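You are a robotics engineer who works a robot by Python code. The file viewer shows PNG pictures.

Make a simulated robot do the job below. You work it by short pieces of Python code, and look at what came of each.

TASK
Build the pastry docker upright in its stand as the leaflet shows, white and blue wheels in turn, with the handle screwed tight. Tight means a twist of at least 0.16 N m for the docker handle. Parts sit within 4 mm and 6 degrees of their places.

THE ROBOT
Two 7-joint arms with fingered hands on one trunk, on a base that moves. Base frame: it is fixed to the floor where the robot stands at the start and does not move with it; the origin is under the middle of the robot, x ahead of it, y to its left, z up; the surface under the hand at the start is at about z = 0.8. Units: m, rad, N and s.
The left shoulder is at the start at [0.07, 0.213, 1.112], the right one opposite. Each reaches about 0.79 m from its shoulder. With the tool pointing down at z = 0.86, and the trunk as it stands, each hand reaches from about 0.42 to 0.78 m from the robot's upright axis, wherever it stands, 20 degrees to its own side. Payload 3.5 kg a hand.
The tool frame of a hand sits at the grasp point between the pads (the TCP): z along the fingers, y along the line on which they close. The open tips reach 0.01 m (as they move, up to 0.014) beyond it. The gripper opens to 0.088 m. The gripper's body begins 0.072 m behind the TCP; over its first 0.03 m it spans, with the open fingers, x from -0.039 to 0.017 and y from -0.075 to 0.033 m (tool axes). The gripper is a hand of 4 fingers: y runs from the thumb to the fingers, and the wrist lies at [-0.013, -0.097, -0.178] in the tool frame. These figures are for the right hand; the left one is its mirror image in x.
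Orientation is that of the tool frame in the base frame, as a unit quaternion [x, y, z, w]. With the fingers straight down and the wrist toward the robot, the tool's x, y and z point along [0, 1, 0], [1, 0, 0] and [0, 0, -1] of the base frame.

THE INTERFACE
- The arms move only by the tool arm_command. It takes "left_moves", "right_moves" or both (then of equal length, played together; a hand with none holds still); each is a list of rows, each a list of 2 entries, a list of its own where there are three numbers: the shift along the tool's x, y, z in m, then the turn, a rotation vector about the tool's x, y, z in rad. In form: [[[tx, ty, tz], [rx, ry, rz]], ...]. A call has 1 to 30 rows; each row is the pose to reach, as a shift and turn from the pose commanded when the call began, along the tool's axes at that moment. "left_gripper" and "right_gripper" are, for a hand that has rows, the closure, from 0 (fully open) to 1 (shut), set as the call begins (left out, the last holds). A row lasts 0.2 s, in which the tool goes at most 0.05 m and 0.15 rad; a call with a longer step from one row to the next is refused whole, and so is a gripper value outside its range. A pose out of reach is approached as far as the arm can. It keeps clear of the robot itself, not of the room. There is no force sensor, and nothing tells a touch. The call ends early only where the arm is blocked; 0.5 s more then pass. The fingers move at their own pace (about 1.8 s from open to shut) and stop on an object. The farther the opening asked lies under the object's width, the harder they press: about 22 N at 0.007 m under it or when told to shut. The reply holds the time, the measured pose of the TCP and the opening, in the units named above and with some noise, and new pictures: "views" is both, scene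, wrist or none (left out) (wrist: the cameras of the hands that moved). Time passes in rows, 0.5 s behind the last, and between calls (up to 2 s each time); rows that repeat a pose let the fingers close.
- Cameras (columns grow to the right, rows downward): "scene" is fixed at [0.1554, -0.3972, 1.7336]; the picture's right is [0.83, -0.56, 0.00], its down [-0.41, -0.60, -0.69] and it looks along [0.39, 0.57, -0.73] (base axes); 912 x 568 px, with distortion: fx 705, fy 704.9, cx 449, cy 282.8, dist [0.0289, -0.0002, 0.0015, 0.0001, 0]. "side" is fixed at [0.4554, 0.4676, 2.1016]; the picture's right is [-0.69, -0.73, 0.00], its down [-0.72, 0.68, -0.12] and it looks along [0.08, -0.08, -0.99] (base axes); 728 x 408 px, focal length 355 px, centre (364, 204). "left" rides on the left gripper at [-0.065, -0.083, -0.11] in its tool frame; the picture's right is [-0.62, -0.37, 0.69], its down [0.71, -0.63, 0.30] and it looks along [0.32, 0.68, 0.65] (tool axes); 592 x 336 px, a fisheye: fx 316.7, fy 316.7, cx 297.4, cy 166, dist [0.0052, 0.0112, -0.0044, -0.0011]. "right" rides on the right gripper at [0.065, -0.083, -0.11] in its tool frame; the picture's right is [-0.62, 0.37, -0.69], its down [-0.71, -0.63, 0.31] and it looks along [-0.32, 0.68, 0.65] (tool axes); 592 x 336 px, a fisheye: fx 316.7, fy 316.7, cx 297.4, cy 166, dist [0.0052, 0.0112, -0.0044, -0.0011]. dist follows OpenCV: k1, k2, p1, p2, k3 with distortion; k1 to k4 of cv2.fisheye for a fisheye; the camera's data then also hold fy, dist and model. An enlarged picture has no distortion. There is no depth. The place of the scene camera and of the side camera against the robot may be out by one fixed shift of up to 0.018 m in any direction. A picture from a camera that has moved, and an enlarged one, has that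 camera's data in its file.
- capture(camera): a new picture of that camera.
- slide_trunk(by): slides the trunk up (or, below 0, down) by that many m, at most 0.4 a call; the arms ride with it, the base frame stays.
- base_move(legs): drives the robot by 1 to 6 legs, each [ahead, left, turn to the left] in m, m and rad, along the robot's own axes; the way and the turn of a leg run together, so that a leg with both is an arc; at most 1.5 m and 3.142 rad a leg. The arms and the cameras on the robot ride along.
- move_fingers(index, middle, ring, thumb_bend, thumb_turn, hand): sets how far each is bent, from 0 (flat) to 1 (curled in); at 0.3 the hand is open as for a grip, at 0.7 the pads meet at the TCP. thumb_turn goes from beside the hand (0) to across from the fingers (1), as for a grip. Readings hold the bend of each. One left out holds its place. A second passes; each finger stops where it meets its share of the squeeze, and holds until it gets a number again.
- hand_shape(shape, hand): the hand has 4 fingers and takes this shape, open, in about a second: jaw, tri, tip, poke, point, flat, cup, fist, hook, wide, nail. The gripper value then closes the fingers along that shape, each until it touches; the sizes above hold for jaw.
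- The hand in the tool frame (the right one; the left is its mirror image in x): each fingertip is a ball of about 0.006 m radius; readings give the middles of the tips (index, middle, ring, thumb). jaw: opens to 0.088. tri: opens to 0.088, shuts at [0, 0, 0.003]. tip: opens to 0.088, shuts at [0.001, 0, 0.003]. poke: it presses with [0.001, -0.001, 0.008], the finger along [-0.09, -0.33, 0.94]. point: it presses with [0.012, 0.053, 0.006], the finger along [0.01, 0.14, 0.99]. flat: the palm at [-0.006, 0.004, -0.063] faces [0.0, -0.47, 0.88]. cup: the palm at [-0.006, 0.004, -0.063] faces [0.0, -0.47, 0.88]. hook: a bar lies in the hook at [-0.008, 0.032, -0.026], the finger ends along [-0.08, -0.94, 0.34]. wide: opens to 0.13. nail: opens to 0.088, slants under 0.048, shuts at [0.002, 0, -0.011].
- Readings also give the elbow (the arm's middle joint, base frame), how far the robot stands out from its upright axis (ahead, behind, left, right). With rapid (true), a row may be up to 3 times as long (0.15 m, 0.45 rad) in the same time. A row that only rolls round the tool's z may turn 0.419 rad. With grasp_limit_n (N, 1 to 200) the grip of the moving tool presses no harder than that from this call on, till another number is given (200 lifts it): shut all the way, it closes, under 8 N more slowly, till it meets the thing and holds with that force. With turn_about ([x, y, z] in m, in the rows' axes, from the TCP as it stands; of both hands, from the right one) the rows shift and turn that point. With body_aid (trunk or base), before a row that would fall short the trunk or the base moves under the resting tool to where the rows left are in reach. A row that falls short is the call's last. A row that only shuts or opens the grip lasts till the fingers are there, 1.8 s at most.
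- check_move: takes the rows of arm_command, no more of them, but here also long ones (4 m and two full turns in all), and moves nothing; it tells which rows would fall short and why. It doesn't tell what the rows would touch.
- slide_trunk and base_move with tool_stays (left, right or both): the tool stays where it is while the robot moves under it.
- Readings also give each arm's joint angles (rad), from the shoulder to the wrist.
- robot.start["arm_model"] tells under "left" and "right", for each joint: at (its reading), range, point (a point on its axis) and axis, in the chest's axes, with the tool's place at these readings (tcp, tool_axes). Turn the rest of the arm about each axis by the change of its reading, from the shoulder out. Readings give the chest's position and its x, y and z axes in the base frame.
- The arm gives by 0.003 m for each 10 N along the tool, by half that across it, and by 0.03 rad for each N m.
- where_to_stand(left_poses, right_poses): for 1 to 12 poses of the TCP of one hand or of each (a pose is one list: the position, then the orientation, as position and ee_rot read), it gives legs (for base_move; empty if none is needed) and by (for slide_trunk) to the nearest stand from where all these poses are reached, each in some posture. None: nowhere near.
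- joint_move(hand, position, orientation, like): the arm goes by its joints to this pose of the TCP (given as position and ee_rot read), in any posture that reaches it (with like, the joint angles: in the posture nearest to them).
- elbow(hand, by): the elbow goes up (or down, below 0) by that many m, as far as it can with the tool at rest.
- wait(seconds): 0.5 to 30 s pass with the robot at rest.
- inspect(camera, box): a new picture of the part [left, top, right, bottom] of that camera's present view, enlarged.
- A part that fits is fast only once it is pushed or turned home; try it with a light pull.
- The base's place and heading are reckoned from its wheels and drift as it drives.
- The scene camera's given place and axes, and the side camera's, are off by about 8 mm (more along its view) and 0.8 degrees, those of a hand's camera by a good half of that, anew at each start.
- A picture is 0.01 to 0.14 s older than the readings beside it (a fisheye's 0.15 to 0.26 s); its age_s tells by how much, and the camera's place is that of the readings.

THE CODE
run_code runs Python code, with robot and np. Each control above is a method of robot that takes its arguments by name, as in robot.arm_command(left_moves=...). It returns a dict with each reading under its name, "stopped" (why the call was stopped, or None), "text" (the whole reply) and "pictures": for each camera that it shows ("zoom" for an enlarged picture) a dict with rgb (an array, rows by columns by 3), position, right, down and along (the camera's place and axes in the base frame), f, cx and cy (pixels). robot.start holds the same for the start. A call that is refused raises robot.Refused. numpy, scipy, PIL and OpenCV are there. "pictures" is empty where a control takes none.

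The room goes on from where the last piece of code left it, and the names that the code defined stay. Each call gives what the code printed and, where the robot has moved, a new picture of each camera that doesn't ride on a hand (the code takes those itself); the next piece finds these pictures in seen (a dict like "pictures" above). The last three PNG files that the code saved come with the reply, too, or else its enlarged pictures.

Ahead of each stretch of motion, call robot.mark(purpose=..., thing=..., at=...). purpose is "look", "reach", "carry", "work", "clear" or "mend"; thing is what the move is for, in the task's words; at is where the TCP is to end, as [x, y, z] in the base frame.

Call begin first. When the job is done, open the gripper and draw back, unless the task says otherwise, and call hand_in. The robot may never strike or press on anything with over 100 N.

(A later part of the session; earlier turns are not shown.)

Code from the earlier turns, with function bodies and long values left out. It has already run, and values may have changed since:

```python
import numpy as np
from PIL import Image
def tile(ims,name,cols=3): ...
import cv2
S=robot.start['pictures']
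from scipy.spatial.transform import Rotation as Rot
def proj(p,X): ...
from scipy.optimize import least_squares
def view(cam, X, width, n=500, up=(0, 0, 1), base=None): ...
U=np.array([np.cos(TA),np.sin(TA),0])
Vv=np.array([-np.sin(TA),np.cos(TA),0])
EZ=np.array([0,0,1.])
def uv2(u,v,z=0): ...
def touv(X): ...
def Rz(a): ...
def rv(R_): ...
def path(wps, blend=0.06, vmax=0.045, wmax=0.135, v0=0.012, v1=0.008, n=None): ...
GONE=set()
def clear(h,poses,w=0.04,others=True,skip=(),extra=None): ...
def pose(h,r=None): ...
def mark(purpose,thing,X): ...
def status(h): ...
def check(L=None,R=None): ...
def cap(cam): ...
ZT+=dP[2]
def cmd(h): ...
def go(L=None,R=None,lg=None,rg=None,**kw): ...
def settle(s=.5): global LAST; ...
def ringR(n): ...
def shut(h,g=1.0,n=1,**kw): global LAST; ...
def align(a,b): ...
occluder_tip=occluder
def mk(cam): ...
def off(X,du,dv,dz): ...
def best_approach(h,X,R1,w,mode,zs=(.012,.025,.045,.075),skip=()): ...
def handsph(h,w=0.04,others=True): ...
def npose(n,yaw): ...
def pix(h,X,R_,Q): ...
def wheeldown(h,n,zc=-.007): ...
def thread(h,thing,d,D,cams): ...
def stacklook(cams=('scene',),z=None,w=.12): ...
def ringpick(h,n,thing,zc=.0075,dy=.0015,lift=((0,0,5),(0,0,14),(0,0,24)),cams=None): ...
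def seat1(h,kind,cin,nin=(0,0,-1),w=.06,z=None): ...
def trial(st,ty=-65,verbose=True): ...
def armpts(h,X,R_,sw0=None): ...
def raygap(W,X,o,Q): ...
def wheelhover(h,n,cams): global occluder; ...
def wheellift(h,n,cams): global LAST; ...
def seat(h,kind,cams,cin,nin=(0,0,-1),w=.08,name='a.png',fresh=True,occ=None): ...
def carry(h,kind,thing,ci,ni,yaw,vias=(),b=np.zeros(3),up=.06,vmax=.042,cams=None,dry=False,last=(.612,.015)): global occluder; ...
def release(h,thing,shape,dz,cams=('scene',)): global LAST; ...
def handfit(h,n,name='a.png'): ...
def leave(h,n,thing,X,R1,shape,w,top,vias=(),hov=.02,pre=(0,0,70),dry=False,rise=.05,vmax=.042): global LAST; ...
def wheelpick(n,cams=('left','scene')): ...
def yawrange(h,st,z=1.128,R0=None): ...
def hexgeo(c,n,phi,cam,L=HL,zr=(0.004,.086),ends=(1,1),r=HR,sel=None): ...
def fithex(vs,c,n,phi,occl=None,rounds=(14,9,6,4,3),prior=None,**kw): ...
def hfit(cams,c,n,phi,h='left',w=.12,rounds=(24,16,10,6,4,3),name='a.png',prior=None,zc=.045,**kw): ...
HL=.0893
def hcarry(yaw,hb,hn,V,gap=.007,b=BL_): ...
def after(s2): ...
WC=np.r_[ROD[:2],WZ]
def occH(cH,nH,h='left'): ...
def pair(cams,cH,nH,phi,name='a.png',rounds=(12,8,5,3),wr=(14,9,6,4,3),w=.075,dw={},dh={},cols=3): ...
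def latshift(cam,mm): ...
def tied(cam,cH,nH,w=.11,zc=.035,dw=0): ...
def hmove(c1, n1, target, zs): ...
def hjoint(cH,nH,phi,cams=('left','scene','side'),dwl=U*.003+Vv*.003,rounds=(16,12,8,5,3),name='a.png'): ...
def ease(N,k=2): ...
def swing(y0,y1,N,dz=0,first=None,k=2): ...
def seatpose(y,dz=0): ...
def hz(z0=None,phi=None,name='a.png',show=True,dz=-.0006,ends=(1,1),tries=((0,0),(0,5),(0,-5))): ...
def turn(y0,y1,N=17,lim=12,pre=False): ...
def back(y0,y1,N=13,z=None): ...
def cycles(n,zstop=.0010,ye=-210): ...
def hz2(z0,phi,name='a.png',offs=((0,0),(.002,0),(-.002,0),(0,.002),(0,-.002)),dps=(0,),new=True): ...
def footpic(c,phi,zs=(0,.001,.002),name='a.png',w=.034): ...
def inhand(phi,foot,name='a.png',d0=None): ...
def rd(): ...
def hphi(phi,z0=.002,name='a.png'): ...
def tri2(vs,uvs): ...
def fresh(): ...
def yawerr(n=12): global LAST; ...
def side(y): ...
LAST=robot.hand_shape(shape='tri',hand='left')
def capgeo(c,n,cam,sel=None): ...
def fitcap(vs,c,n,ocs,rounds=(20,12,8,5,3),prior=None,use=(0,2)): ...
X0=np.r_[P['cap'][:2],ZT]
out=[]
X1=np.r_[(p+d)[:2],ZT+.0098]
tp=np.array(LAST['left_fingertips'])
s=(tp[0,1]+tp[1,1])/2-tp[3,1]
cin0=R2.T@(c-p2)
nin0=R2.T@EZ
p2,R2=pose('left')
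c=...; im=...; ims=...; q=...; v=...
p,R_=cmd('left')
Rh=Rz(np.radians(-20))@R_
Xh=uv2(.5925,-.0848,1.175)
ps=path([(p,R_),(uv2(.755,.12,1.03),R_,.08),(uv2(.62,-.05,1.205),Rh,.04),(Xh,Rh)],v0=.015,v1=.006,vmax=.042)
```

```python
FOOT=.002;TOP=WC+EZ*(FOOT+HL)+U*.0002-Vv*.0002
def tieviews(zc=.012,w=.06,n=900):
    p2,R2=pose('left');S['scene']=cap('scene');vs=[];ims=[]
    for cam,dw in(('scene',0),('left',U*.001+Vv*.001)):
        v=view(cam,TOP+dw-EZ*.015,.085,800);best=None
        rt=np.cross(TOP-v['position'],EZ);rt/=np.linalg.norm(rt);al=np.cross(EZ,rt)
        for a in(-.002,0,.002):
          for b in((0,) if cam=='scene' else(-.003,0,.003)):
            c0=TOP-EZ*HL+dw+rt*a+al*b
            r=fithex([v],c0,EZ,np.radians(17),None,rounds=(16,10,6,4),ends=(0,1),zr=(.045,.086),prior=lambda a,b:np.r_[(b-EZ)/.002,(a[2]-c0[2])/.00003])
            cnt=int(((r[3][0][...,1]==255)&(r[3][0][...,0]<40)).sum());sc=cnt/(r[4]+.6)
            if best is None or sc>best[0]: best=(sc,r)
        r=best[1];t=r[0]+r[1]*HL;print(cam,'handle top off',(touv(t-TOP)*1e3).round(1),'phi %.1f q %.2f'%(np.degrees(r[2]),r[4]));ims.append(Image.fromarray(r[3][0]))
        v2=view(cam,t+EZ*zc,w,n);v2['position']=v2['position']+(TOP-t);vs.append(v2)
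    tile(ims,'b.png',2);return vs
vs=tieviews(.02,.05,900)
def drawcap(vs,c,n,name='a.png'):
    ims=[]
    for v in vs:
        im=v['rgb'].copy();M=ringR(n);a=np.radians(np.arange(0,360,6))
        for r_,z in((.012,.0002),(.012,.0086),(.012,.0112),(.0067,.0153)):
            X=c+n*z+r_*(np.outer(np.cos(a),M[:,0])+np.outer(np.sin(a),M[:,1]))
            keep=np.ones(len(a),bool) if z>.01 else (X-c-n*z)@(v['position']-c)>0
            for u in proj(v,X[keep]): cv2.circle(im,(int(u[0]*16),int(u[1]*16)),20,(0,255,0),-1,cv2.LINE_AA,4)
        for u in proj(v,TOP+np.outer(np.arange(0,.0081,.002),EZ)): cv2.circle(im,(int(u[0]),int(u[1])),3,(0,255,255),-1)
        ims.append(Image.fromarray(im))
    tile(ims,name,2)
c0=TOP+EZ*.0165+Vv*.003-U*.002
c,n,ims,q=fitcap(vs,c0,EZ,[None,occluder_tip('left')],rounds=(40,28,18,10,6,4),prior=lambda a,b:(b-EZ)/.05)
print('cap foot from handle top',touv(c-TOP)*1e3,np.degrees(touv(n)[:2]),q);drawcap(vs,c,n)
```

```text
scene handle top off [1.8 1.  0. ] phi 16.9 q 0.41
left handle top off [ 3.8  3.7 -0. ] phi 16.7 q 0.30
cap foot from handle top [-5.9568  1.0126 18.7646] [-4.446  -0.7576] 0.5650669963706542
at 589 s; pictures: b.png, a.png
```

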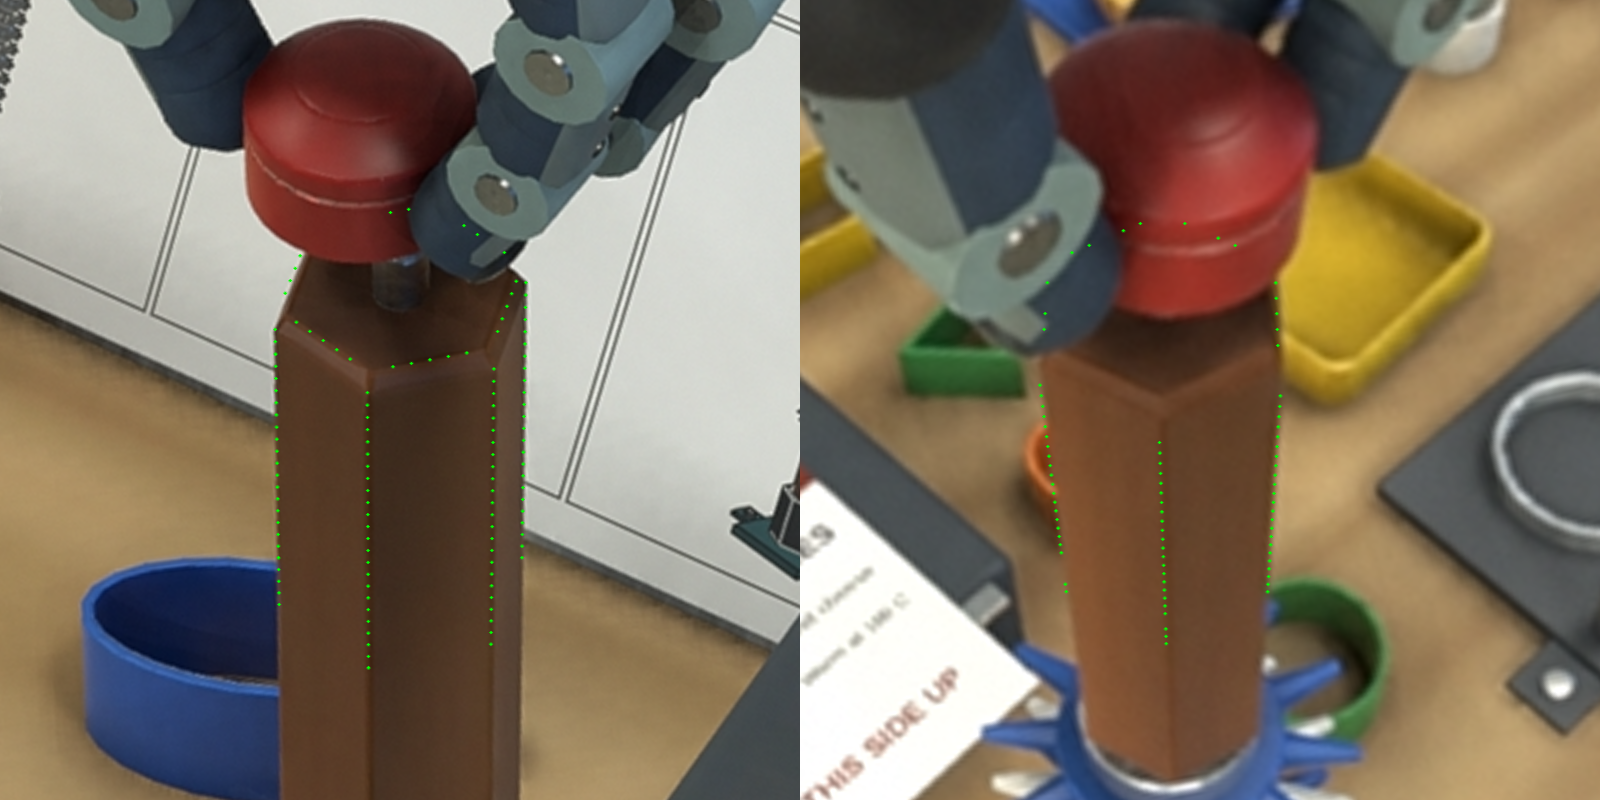

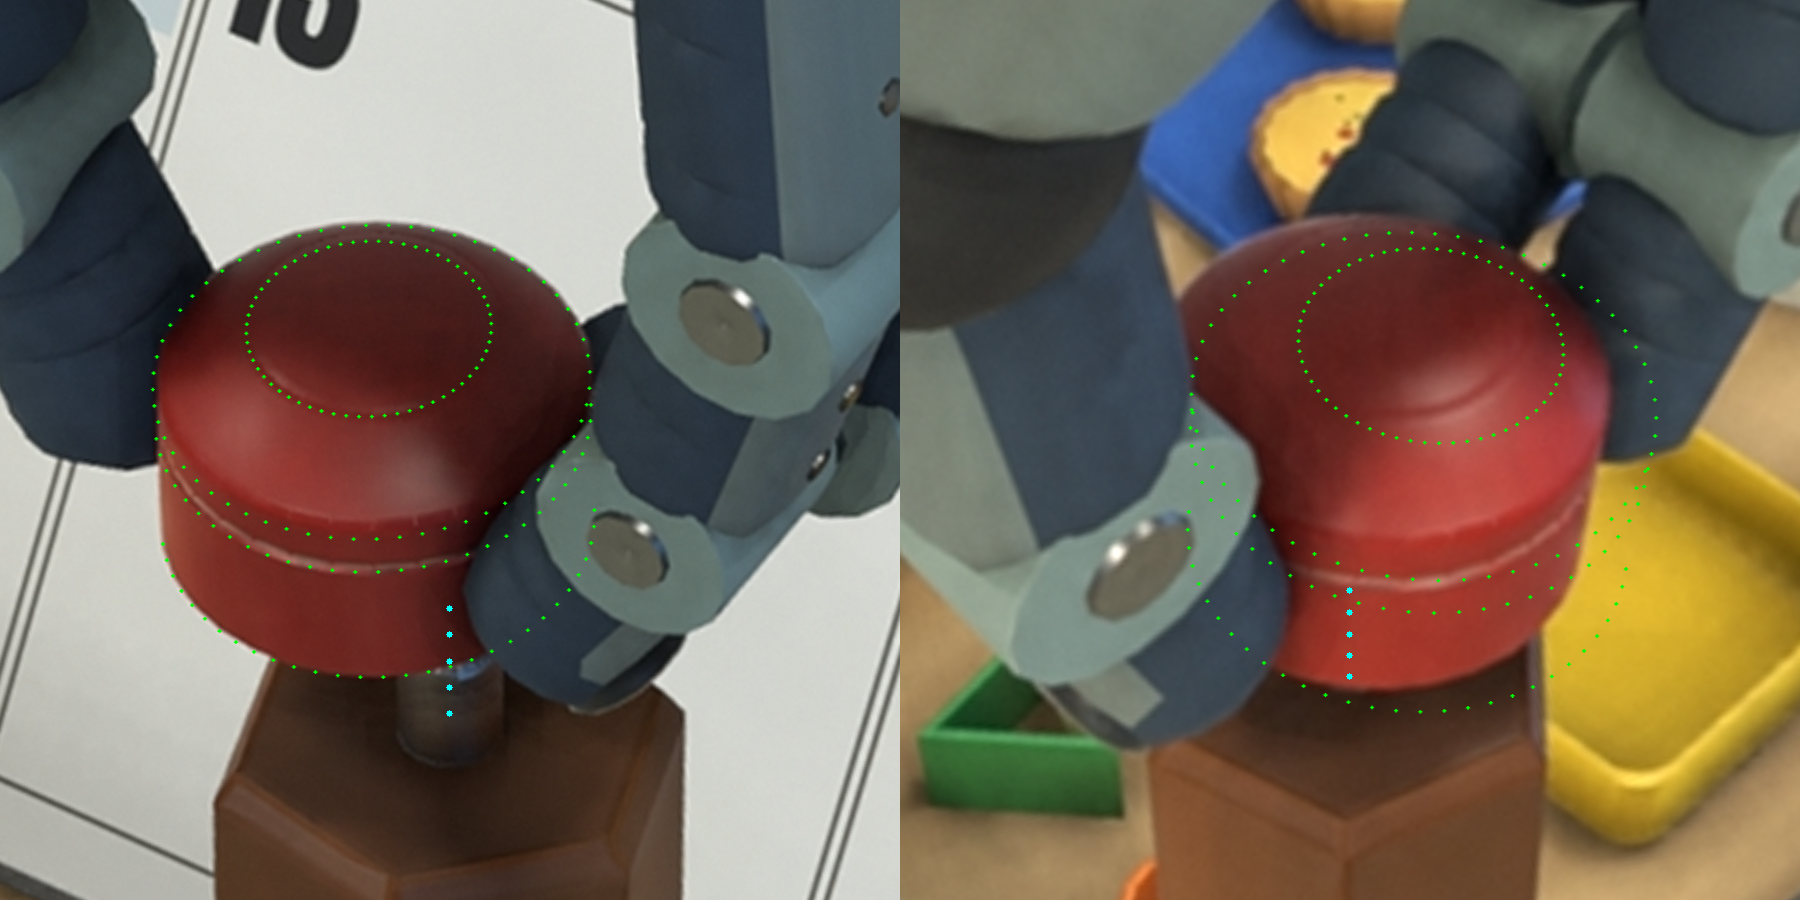

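```python
def fitcap2(vs,c,n,ocs,rounds=(16,12,8,5,4),prior=None):
    c=np.array(c,float);n=np.array(n,float);G_=[cv2.GaussianBlur(v['rgb'].astype(np.float32),(0,0),2) for v in vs]
    def geo(c,n,cam):
        M=ringR(n);d=cam-c;a0=np.arctan2(d@M[:,1],d@M[:,0]);cir=lambda a,z,r=.012:c+n*z+r*(np.outer(np.cos(a0+a),M[:,0])+np.outer(np.sin(a0+a),M[:,1]))
        A=np.radians(np.arange(-80,81,4));B=np.radians(np.r_[np.arange(90,135,4),np.arange(226,271,4)])
        E=[(cir(A,.0002),np.gradient(cir(A,0),axis=0),0),(cir(A*.8,.0088),np.gradient(cir(A*.8,0),axis=0),1),(cir(B,.0114),cir(B+.05,0)-cir(B,0),0)]
        s=np.arccos(.012/np.hypot(d@M[:,0],d@M[:,1]))
        for sg in(-1,1): E.append((np.vstack([cir(np.array([sg*s]),z) for z in np.linspace(.001,.0105,12)]),np.tile(n*.001,(12,1)),0))
        return E
    for rad in rounds:
        data=[]
        for v,g,oc in zip(vs,G_,ocs):
            dd=[]
            for X,T,kind in geo(c,n,v['position']):
                uv=proj(v,X);t=proj(v,X+T*.01)-uv;t/=np.linalg.norm(t,axis=1,keepdims=True);nn=np.c_[t[:,1],-t[:,0]]
                nn*=np.sign(((uv-proj(v,c+n*.006))*nn).sum(1))[:,None]
                ok=np.ones(len(X),bool) if oc is None else ~oc(uv)
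                s=np.arange(-rad-5,rad+5.01,.5);pts=uv[:,None]+s[None,:,None]*nn[:,None]
                pr=cv2.remap(g,pts[...,0].astype(np.float32),pts[...,1].astype(np.float32),cv2.INTER_LINEAR);s2=s[10:-10]
                if kind: d=(2*pr[:,10:-10,1]-pr[:,:-20,1]-pr[:,20:,1]);th=6
                else: rr=pr[...,0]-pr[...,1];d=(rr[:,4:-16]-rr[:,16:-4]);th=12
                k=(d*np.exp(-.5*(s2/rad/1.5)**2)).argmax(1);ok&=d[np.arange(len(k)),k]>th
                dd.append((ok,uv+s2[k][:,None]*nn,nn))
            data.append((v,dd))
        M=ringR(n)
        def res(x):
            cc=c+x[:3];nv=n+M[:,0]*x[3]+M[:,1]*x[4];nv/=np.linalg.norm(nv);r=[]
            for v,dd in data:
                for E,(ok,q,nn) in zip(geo(cc,nv,v['position']),dd): r.append((((proj(v,E[0])-q)*nn).sum(1))[ok])
            r.append(x[:3]/.01);r.append(x[3:]/.3)
            if prior is not None: r.append(prior(cc,nv))
            return np.concatenate(r)
        s_=least_squares(res,np.zeros(5),x_scale=[.001]*3+[.02]*2,loss='cauchy',f_scale=max(1.5,rad/4));x=s_.x
        c=c+x[:3];n=n+M[:,0]*x[3]+M[:,1]*x[4];n/=np.linalg.norm(n)
    return c,n,np.median(np.abs(s_.fun))
def ocblue(v):
    g=cv2.GaussianBlur(v['rgb'].astype(np.float32),(0,0),2);red=(g[...,0]>g[...,1]*1.5)
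    near=cv2.dilate(red.astype(np.uint8),np.ones((25,25)))>0
    return lambda uv:~near[np.clip(uv[:,1].astype(int),0,g.shape[0]-1),np.clip(uv[:,0].astype(int),0,g.shape[1]-1)]
c0=TOP+EZ*.0195+Vv*.002-U*.0047
c,n,q=fitcap2(vs,c0,EZ,[ocblue(v) for v in vs],rounds=(22,16,12,8,5,4),prior=lambda a,b:(b-EZ)/.05)
print('cap foot from handle top',touv(c-TOP)*1e3,np.degrees(touv(n)[:2]),q);drawcap(vs,c,n)
```

```text
cap foot from handle top [-3.839   2.5704 19.4829] [-3.5502 -2.7468] 0.48004715568347883
at 589 s; pictures: a.png
```

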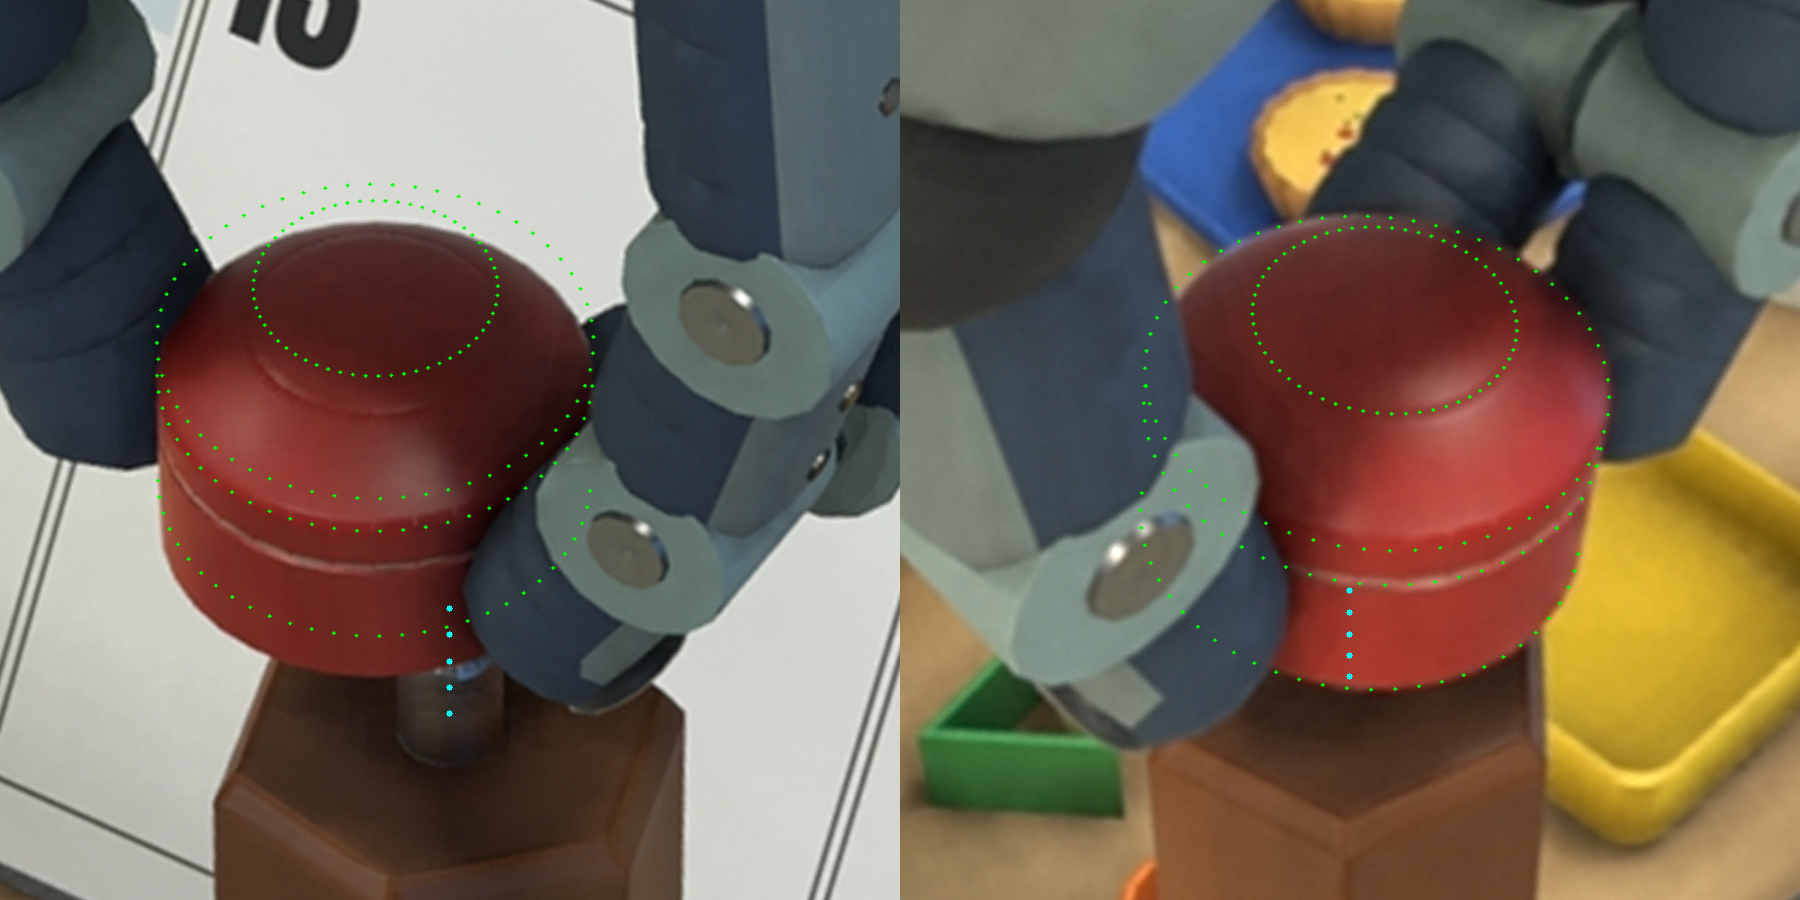

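```python
p,R_=cmd('left');n=EZ+U*np.radians(-4.0)+Vv*np.radians(-1.7);n/=np.linalg.norm(n)
CIN=np.array([.0005,-.002,.0105]);foot=p+R_@CIN;R1=align(n,EZ)@R_
f1=foot+U*.0039-Vv*.0025-EZ*.0065;X2=f1-R1@CIN
m0=pose('left');fm0=m0[0]+m0[1]@CIN
mark('carry','red cap',X2)
go(L=[((p+X2)/2+EZ*.001,Rot.from_rotvec(rv(R1@R_.T)/2).as_matrix()@R_),(X2,R1),(X2,R1)])
m1=pose('left');print('foot moved',touv(m1[0]+m1[1]@CIN-fm0)*1e3)
def capviews():
    S['scene']=cap('scene');return [view('scene',TOP+EZ*.012,.05,900),view('left',TOP+U*.003+Vv*.003+EZ*.012,.05,900)]
vs=capviews();tile([Image.fromarray(v['rgb']) for v in vs],'a.png',2)
```

```text
t 589.6 n 3 err mm [-3.4  0.8 -1. ] deg [-0.13 -0.21 -0.23]
left uvz [ 0.5941 -0.0853  1.1676] w 0.0153 swiv -165 q [ 2.71 -0.17 -0.45  2.   -0.68 -0.1  -0.22] margin 0.24
foot moved [ 4.014  -0.8027 -6.4804]
at 590 s; pictures: scene, side, a.png
```

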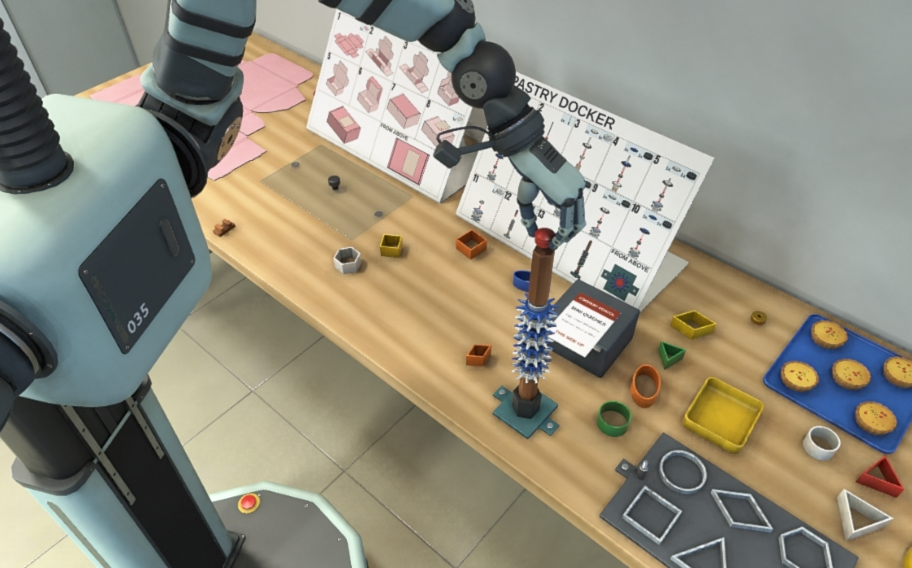

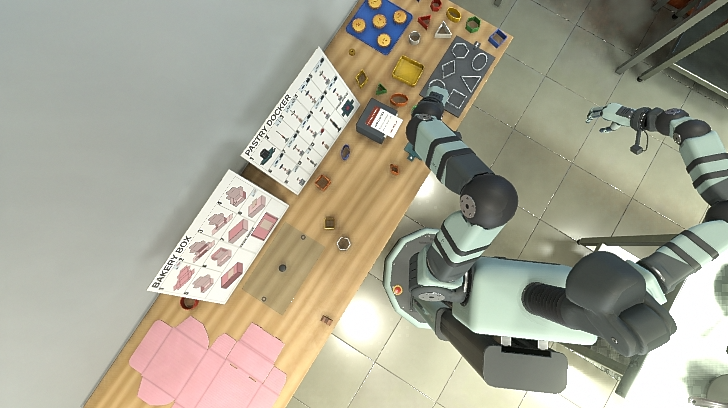

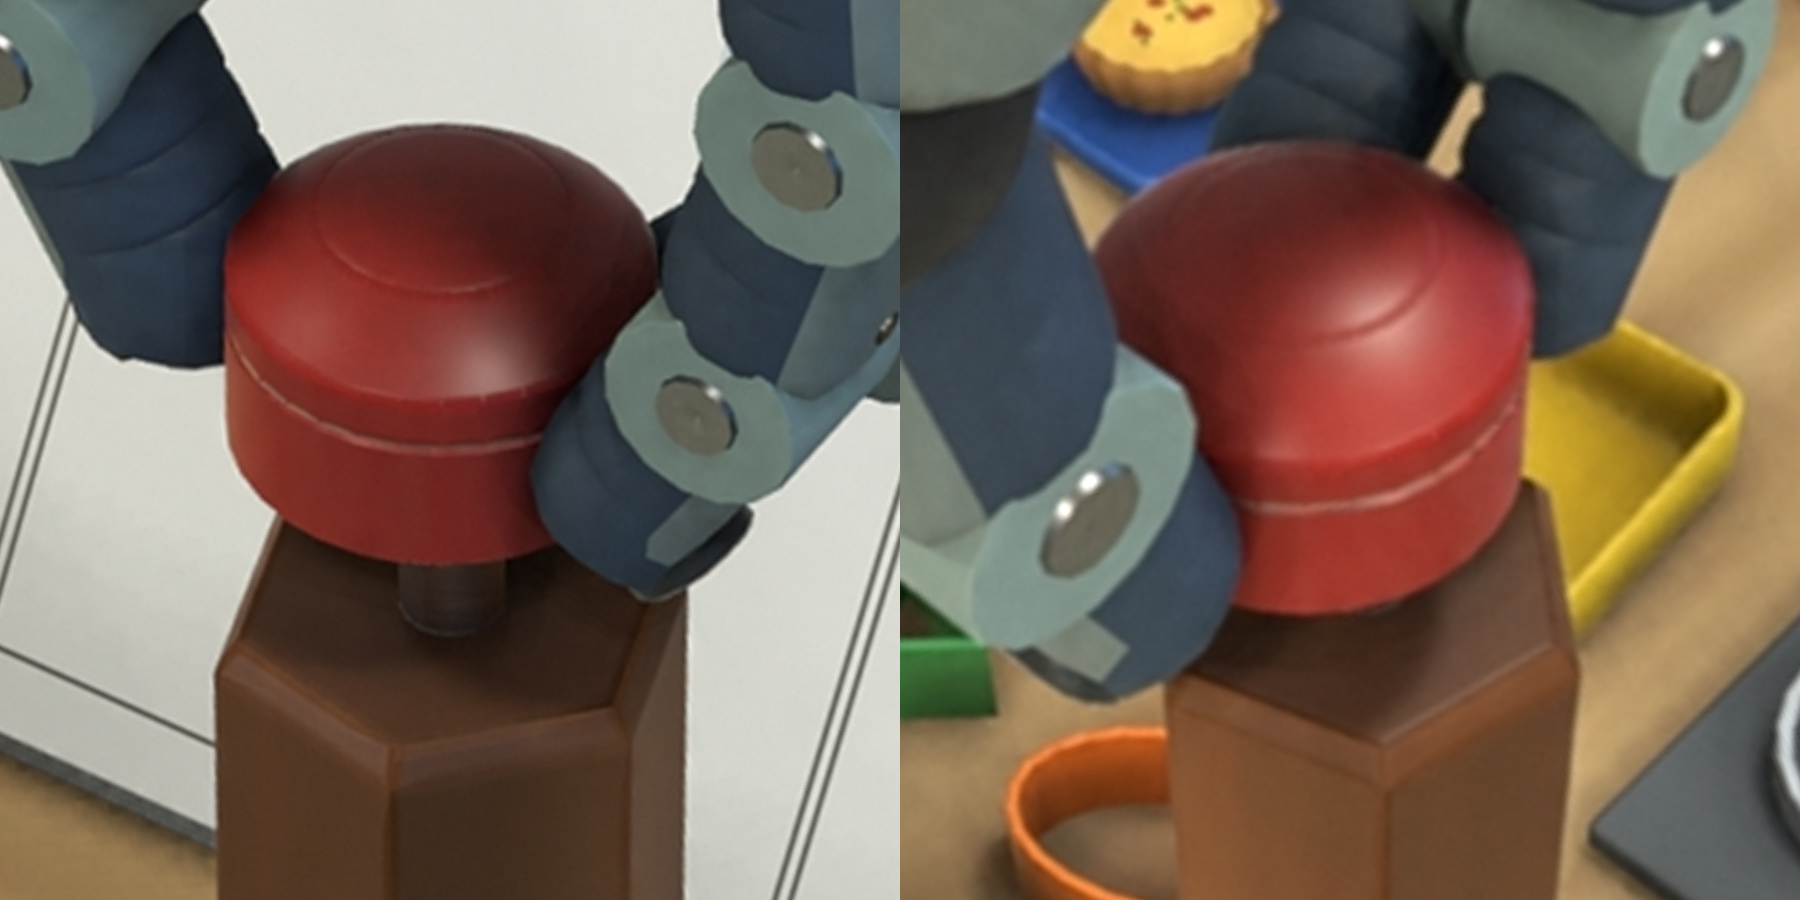

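```python
def capoff(c0,dwl=U*.003+Vv*.003,name='a.png',zt=0):
    S['scene']=cap('scene');vs=[];rows_=[];rhs=[];ims=[];zz_=[]
    for cam,dw in(('scene',0),('left',dwl)):
        v=view(cam,TOP+dw-EZ*.015,.085,800);best=None
        rt=np.cross(TOP-v['position'],EZ);rt/=np.linalg.norm(rt);al=np.cross(EZ,rt)
        def oc(v_,X): return ((X-TOP-dw)@al>-.002)&(X[:,2]>TOP[2]-.002)
        for a in(-.002,0,.002):
          for b in((0,) if cam=='scene' else(-.003,0,.003)):
            k0=TOP-EZ*HL+dw+rt*a+al*b
            r=fithex([v],k0,EZ,np.radians(17),oc,rounds=(16,10,6,4),ends=(0,1),zr=(.045,.086),prior=lambda a,b:np.r_[(b-EZ)@al/.002,(b-EZ)@rt/.02,(a[2]-k0[2])/.00003])
            cnt=int(((r[3][0][...,1]==255)&(r[3][0][...,0]<40)).sum());sc=cnt/(r[4]+.6)
            if best is None or sc>best[0]: best=(sc,r)
        r=best[1];t=r[0]+r[1]*HL;v2=view(cam,t+EZ*.008,.055,900);bb=None
        for dz in(-.003,0,.003):
          for a in(-.0015,0,.0015):
            k0=t+c0+EZ*dz+rt*a;d=(k0-v2['position']);d/=np.linalg.norm(d)
            c,n,q=fitcap2([v2],k0,EZ,[ocblue(v2)],rounds=(18,12,8,5,4),prior=lambda a,b:np.r_[(b-EZ)/.01,(a-t-c0)@al/.0001])
            g=cv2.GaussianBlur(v2['rgb'].astype(np.float32),(0,0),2);red=(g[...,0]>g[...,1]*1.9)
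            M=ringR(n);an=np.radians(np.arange(0,360,6));pts=np.vstack([proj(v2,c+n*z+.012*(np.outer(np.cos(an),M[:,0])+np.outer(np.sin(an),M[:,1]))) for z in(0,.0114)])
            mk=np.zeros(red.shape,np.uint8);cv2.fillConvexPoly(mk,cv2.convexHull(pts.astype(np.int32)),1)
            sc=(red&(mk>0)).sum()-q*2000
            if bb is None or sc>bb[0]: bb=(sc,c,n,q)
        _,c,n,q=bb;print(cam,'top off',(touv(t-TOP)*1e3).round(1),'cap right %.2f mm, up %.1f, lean right %.1f, q %.2f'%((c-t)@rt*1e3,(c-t)[2]*1e3,np.degrees(n@rt),q))
        rows_.append(touv(rt)[:2]);rhs.append((c-t)@rt);zz_.append((c-t)[2])
        im=v2['rgb'].copy();M=ringR(n);an=np.radians(np.arange(0,360,6))
        for r_,z in((.012,.0002),(.012,.0088),(.012,.0114)):
            X=c+n*z+r_*(np.outer(np.cos(an),M[:,0])+np.outer(np.sin(an),M[:,1]));kp=((X-c)@al<0)^(z>.01)
            for u in proj(v2,X[kp]): cv2.circle(im,(int(u[0]*16),int(u[1]*16)),20,(0,255,0),-1,cv2.LINE_AA,4)
        for X in hexgeo(r[0],r[1],r[2],v2['position'],ends=(0,1),zr=(.06,.088))[0]:
            for u in proj(v2,X[~oc(v2,X)]) if (~oc(v2,X)).any() else []: cv2.circle(im,(int(u[0]*16),int(u[1]*16)),20,(0,255,255),-1,cv2.LINE_AA,4)
        ims.append(Image.fromarray(im))
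    tile(ims,name,2);e=np.linalg.solve(np.array(rows_),rhs);print('cap foot off uv mm',e*1e3);return e,zz_
e,z_=capoff(U*.0027+Vv*.0023+EZ*.0105)
```

```text
scene top off [1.9 1.1 0. ] cap right -0.61 mm, up 9.0, lean right 0.7, q 0.48
left top off [2.2 2.6 0. ] cap right -3.29 mm, up 13.0, lean right 0.1, q 0.44
cap foot off uv mm [2.432  2.2169]
at 590 s; pictures: a.png
```

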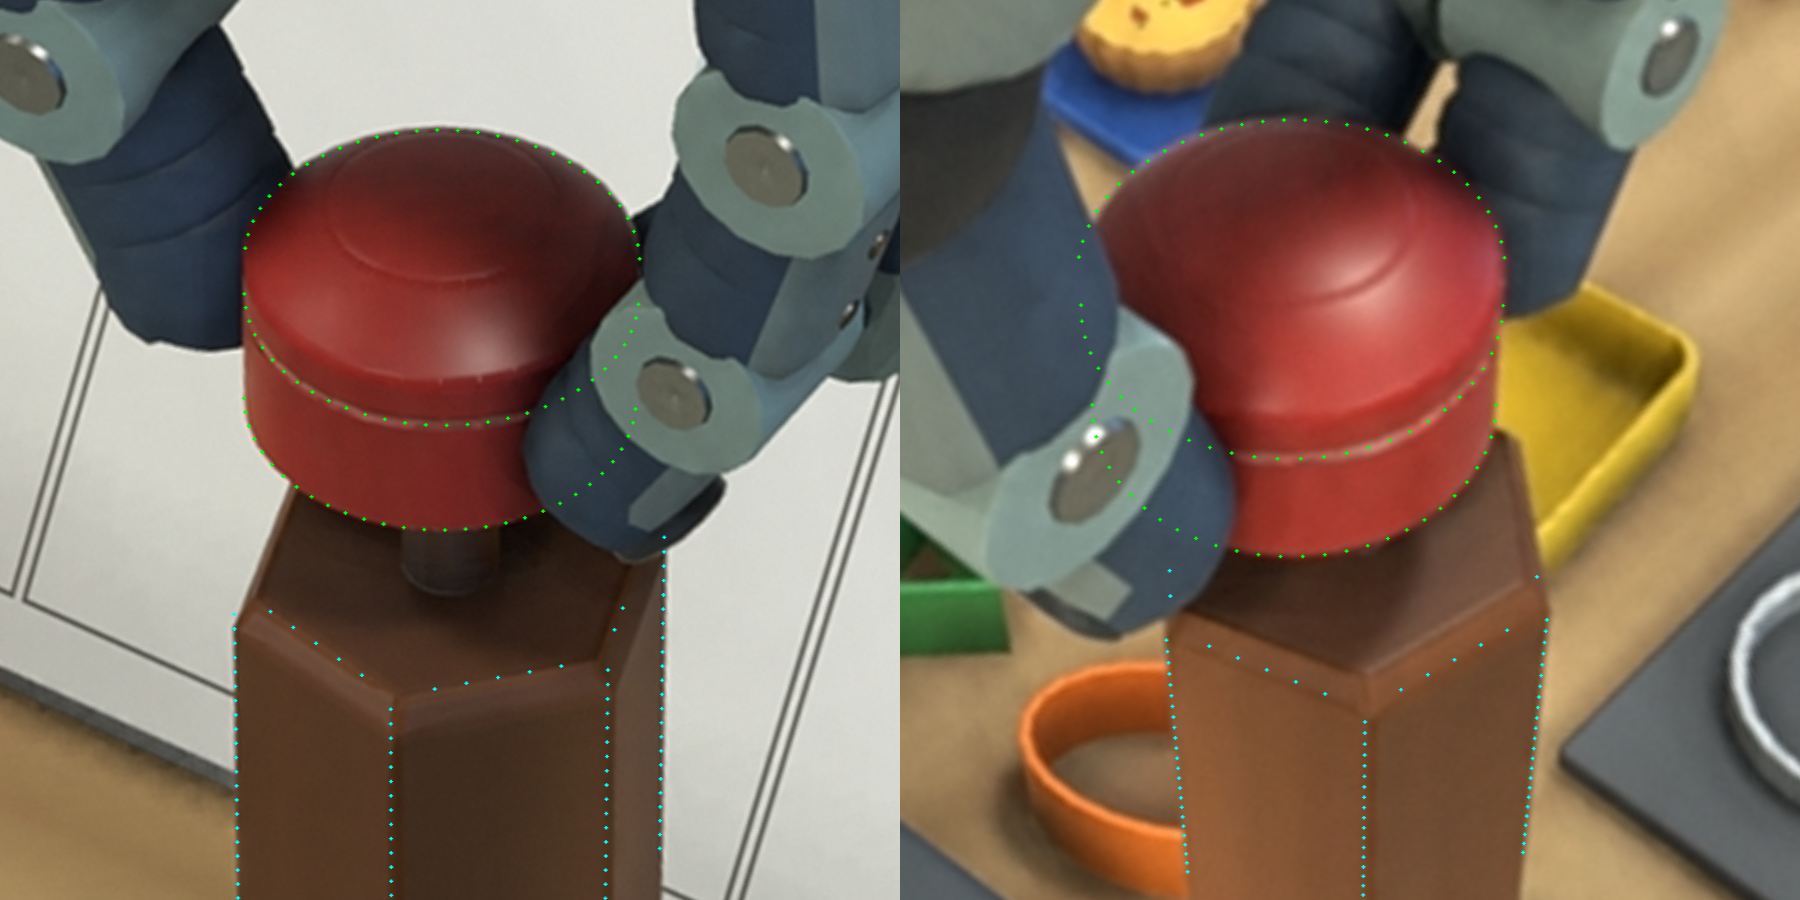

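```python
p,R_=cmd('left');m0=pose('left')[0];X3=p-U*.0028-Vv*.0026-EZ*.001
go(L=[(X3,R_)]);print('moved',touv(pose('left')[0]-m0)*1e3)
e,z_=capoff(U*.0005+Vv*.0005+EZ*.010)
```

```text
t 590.1 n 1 err mm [-2.8  0.7 -0.2] deg [-0.13 -0.21 -0.23]
left uvz [ 0.5918 -0.0881  1.1674] w 0.0153 swiv -165 q [ 2.71 -0.18 -0.44  2.   -0.67 -0.1  -0.21] margin 0.23
moved [-2.3108 -2.7929 -0.2   ]
scene top off [-0.6 -0.5  0. ] cap right 0.39 mm, up 9.6, lean right 0.7, q 0.49
left top off [ 1.1 -1.4 -0.2] cap right -0.57 mm, up 18.3, lean right -0.0, q 0.44
cap foot off uv mm [0.7694 0.0149]
at 590 s; pictures: scene, side, a.png
```

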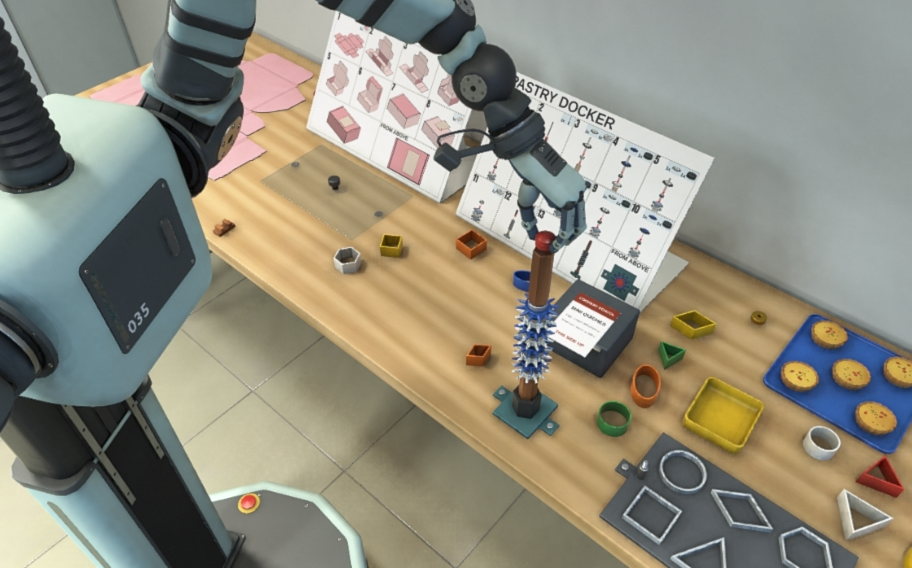

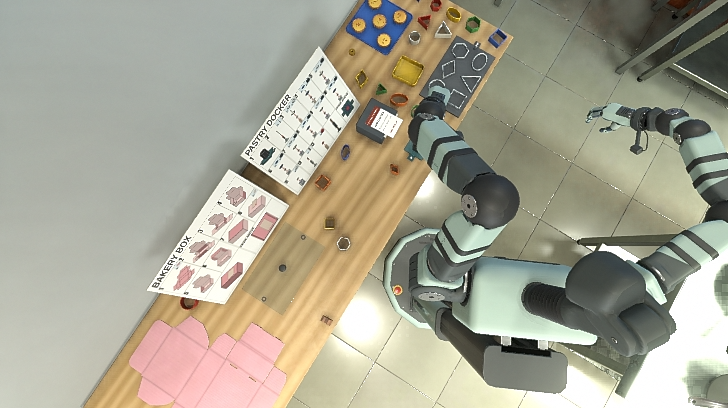

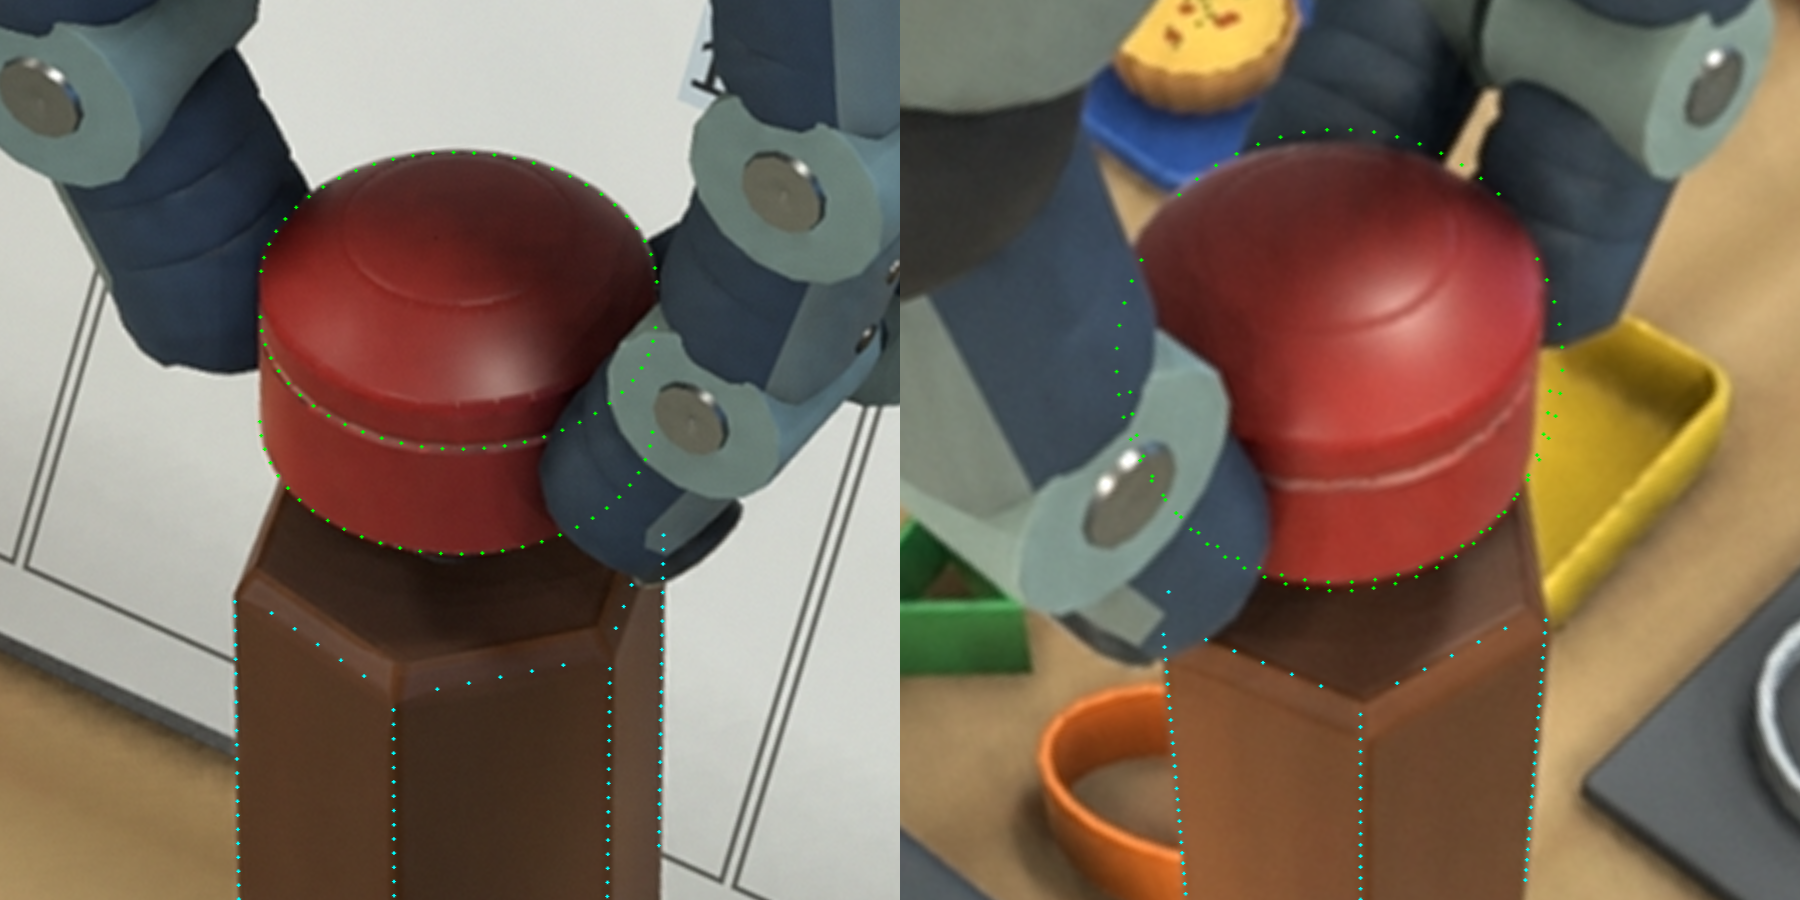

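```python
p,R_=cmd('left');m0=pose('left')[0];X4=p-U*.0007-EZ*.005
mark('carry','red cap',X4)
go(L=[(p-U*.0007-EZ*.0015,R_),(p-U*.0007-EZ*.0035,R_),(X4,R_)]);print('moved',touv(pose('left')[0]-m0)*1e3,LAST['left_fingertips'])
vs=capviews();tile([Image.fromarray(v['rgb']) for v in vs],'a.png',2)
```

```text
t 590.9 n 3 err mm [-2.5 -0.1  0.5] deg [-0.21 -0.35 -0.23]
left uvz [ 0.5912 -0.089   1.1631] w 0.0163 swiv -165 q [ 2.7  -0.18 -0.44  2.   -0.67 -0.09 -0.21] margin 0.23
moved [-0.5511 -0.8867 -4.3   ] [[-0.0069, 0.0117, 0.0034], [0.0066, 0.0114, 0.0027], [0.0207, -0.0043, -0.0534], [0.0001, -0.0179, 0.0022]]
at 591 s; pictures: scene, side, a.png
```

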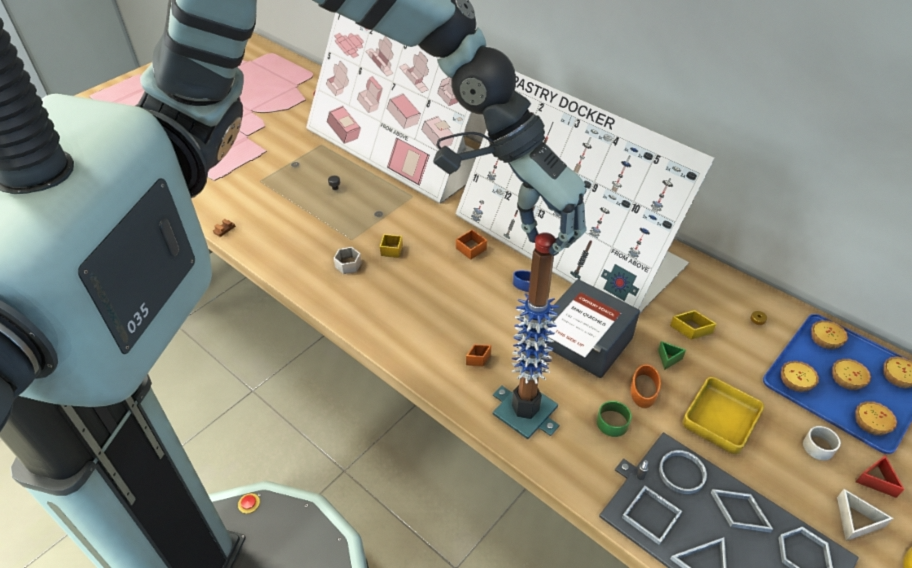

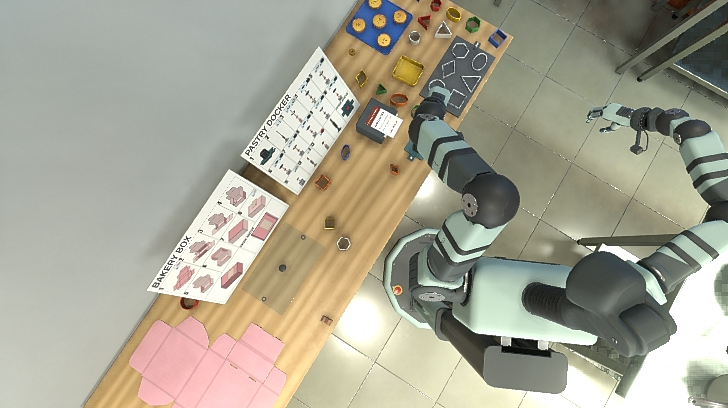

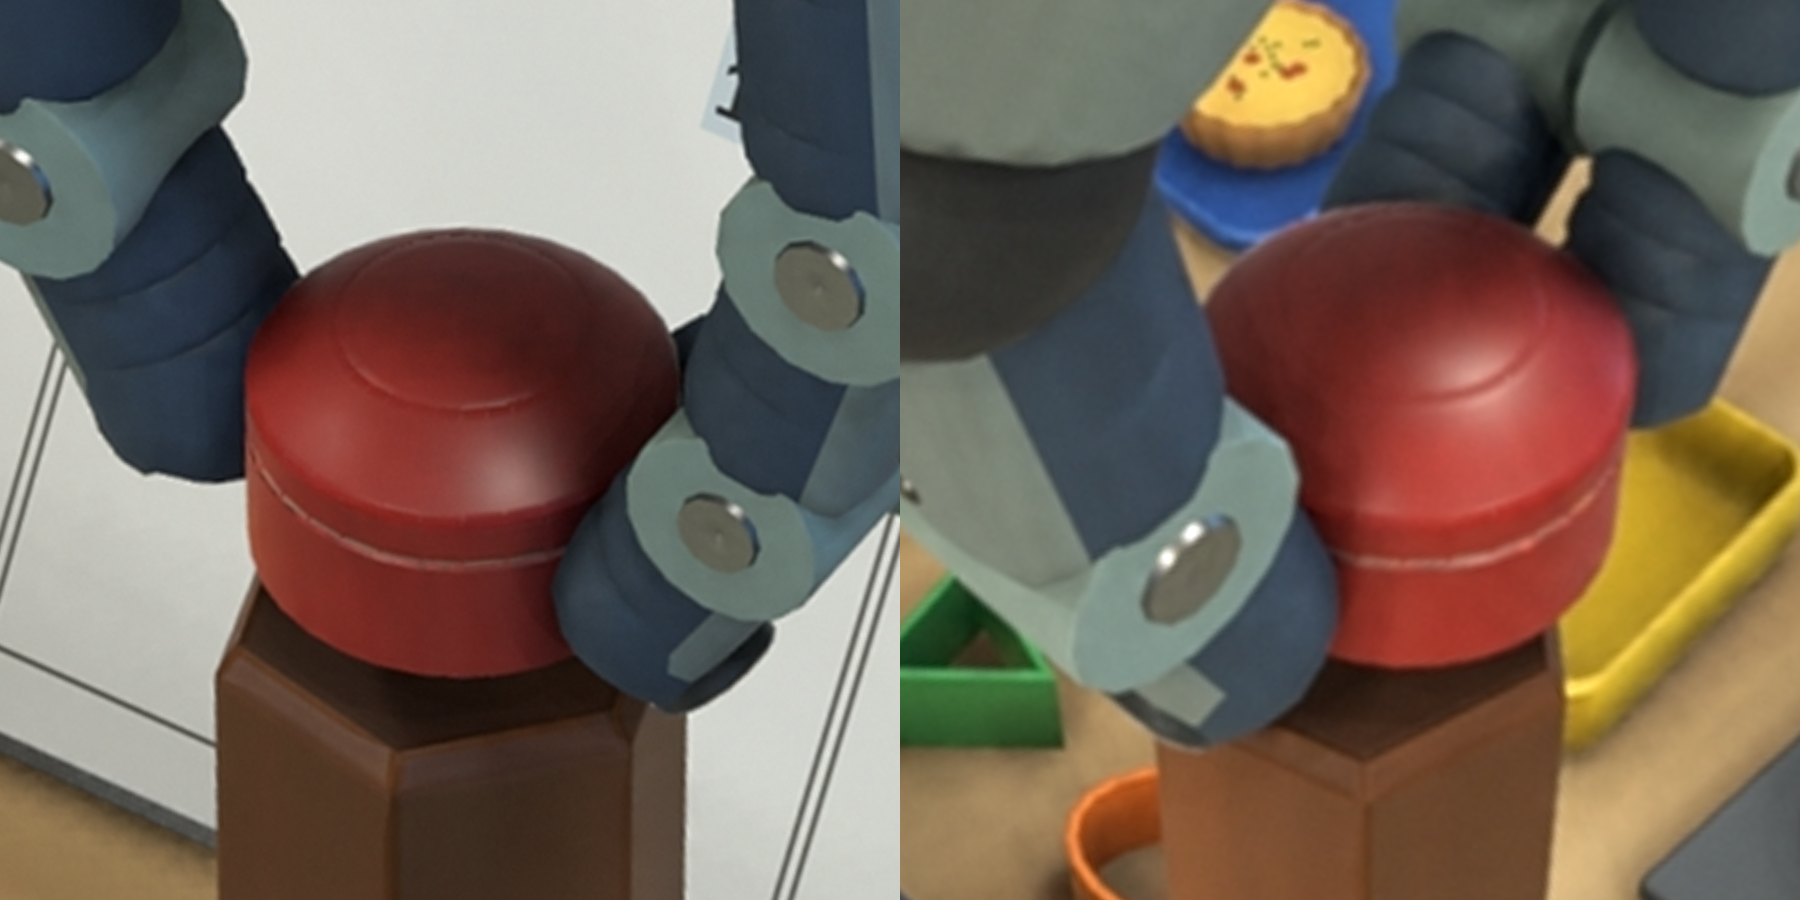

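```python
p,R_=cmd('left');m0=pose('left')[0];X5=p+U*.0016+Vv*.0017+EZ*.0025
mark('mend','red cap',X5)
go(L=[(p+EZ*.0025,R_),(X5,R_),(X5,R_)]);settle(.7);status('left');print('moved',touv(pose('left')[0]-m0)*1e3,LAST['left_fingertips'])
vs=capviews();tile([Image.fromarray(v['rgb']) for v in vs],'a.png',2)
```

```text
t 591.6 n 3 err mm [-1.1 -0.2 -0.6] deg [-0.13 -0.21 -0.23]
left uvz [ 0.5941 -0.0878  1.1645] w 0.0163 swiv -165 q [ 2.7  -0.17 -0.44  2.   -0.67 -0.09 -0.22] margin 0.23
left uvz [ 0.594  -0.088   1.1648] w 0.0163 swiv -165 q [ 2.7  -0.17 -0.44  2.   -0.67 -0.09 -0.22] margin 0.23
moved [2.7611 1.0132 1.7   ] [[-0.0069, 0.0117, 0.0034], [0.0066, 0.0114, 0.0027], [0.0207, -0.0043, -0.0534], [0.0001, -0.0179, 0.0022]]
at 592 s; pictures: scene, side, a.png
```

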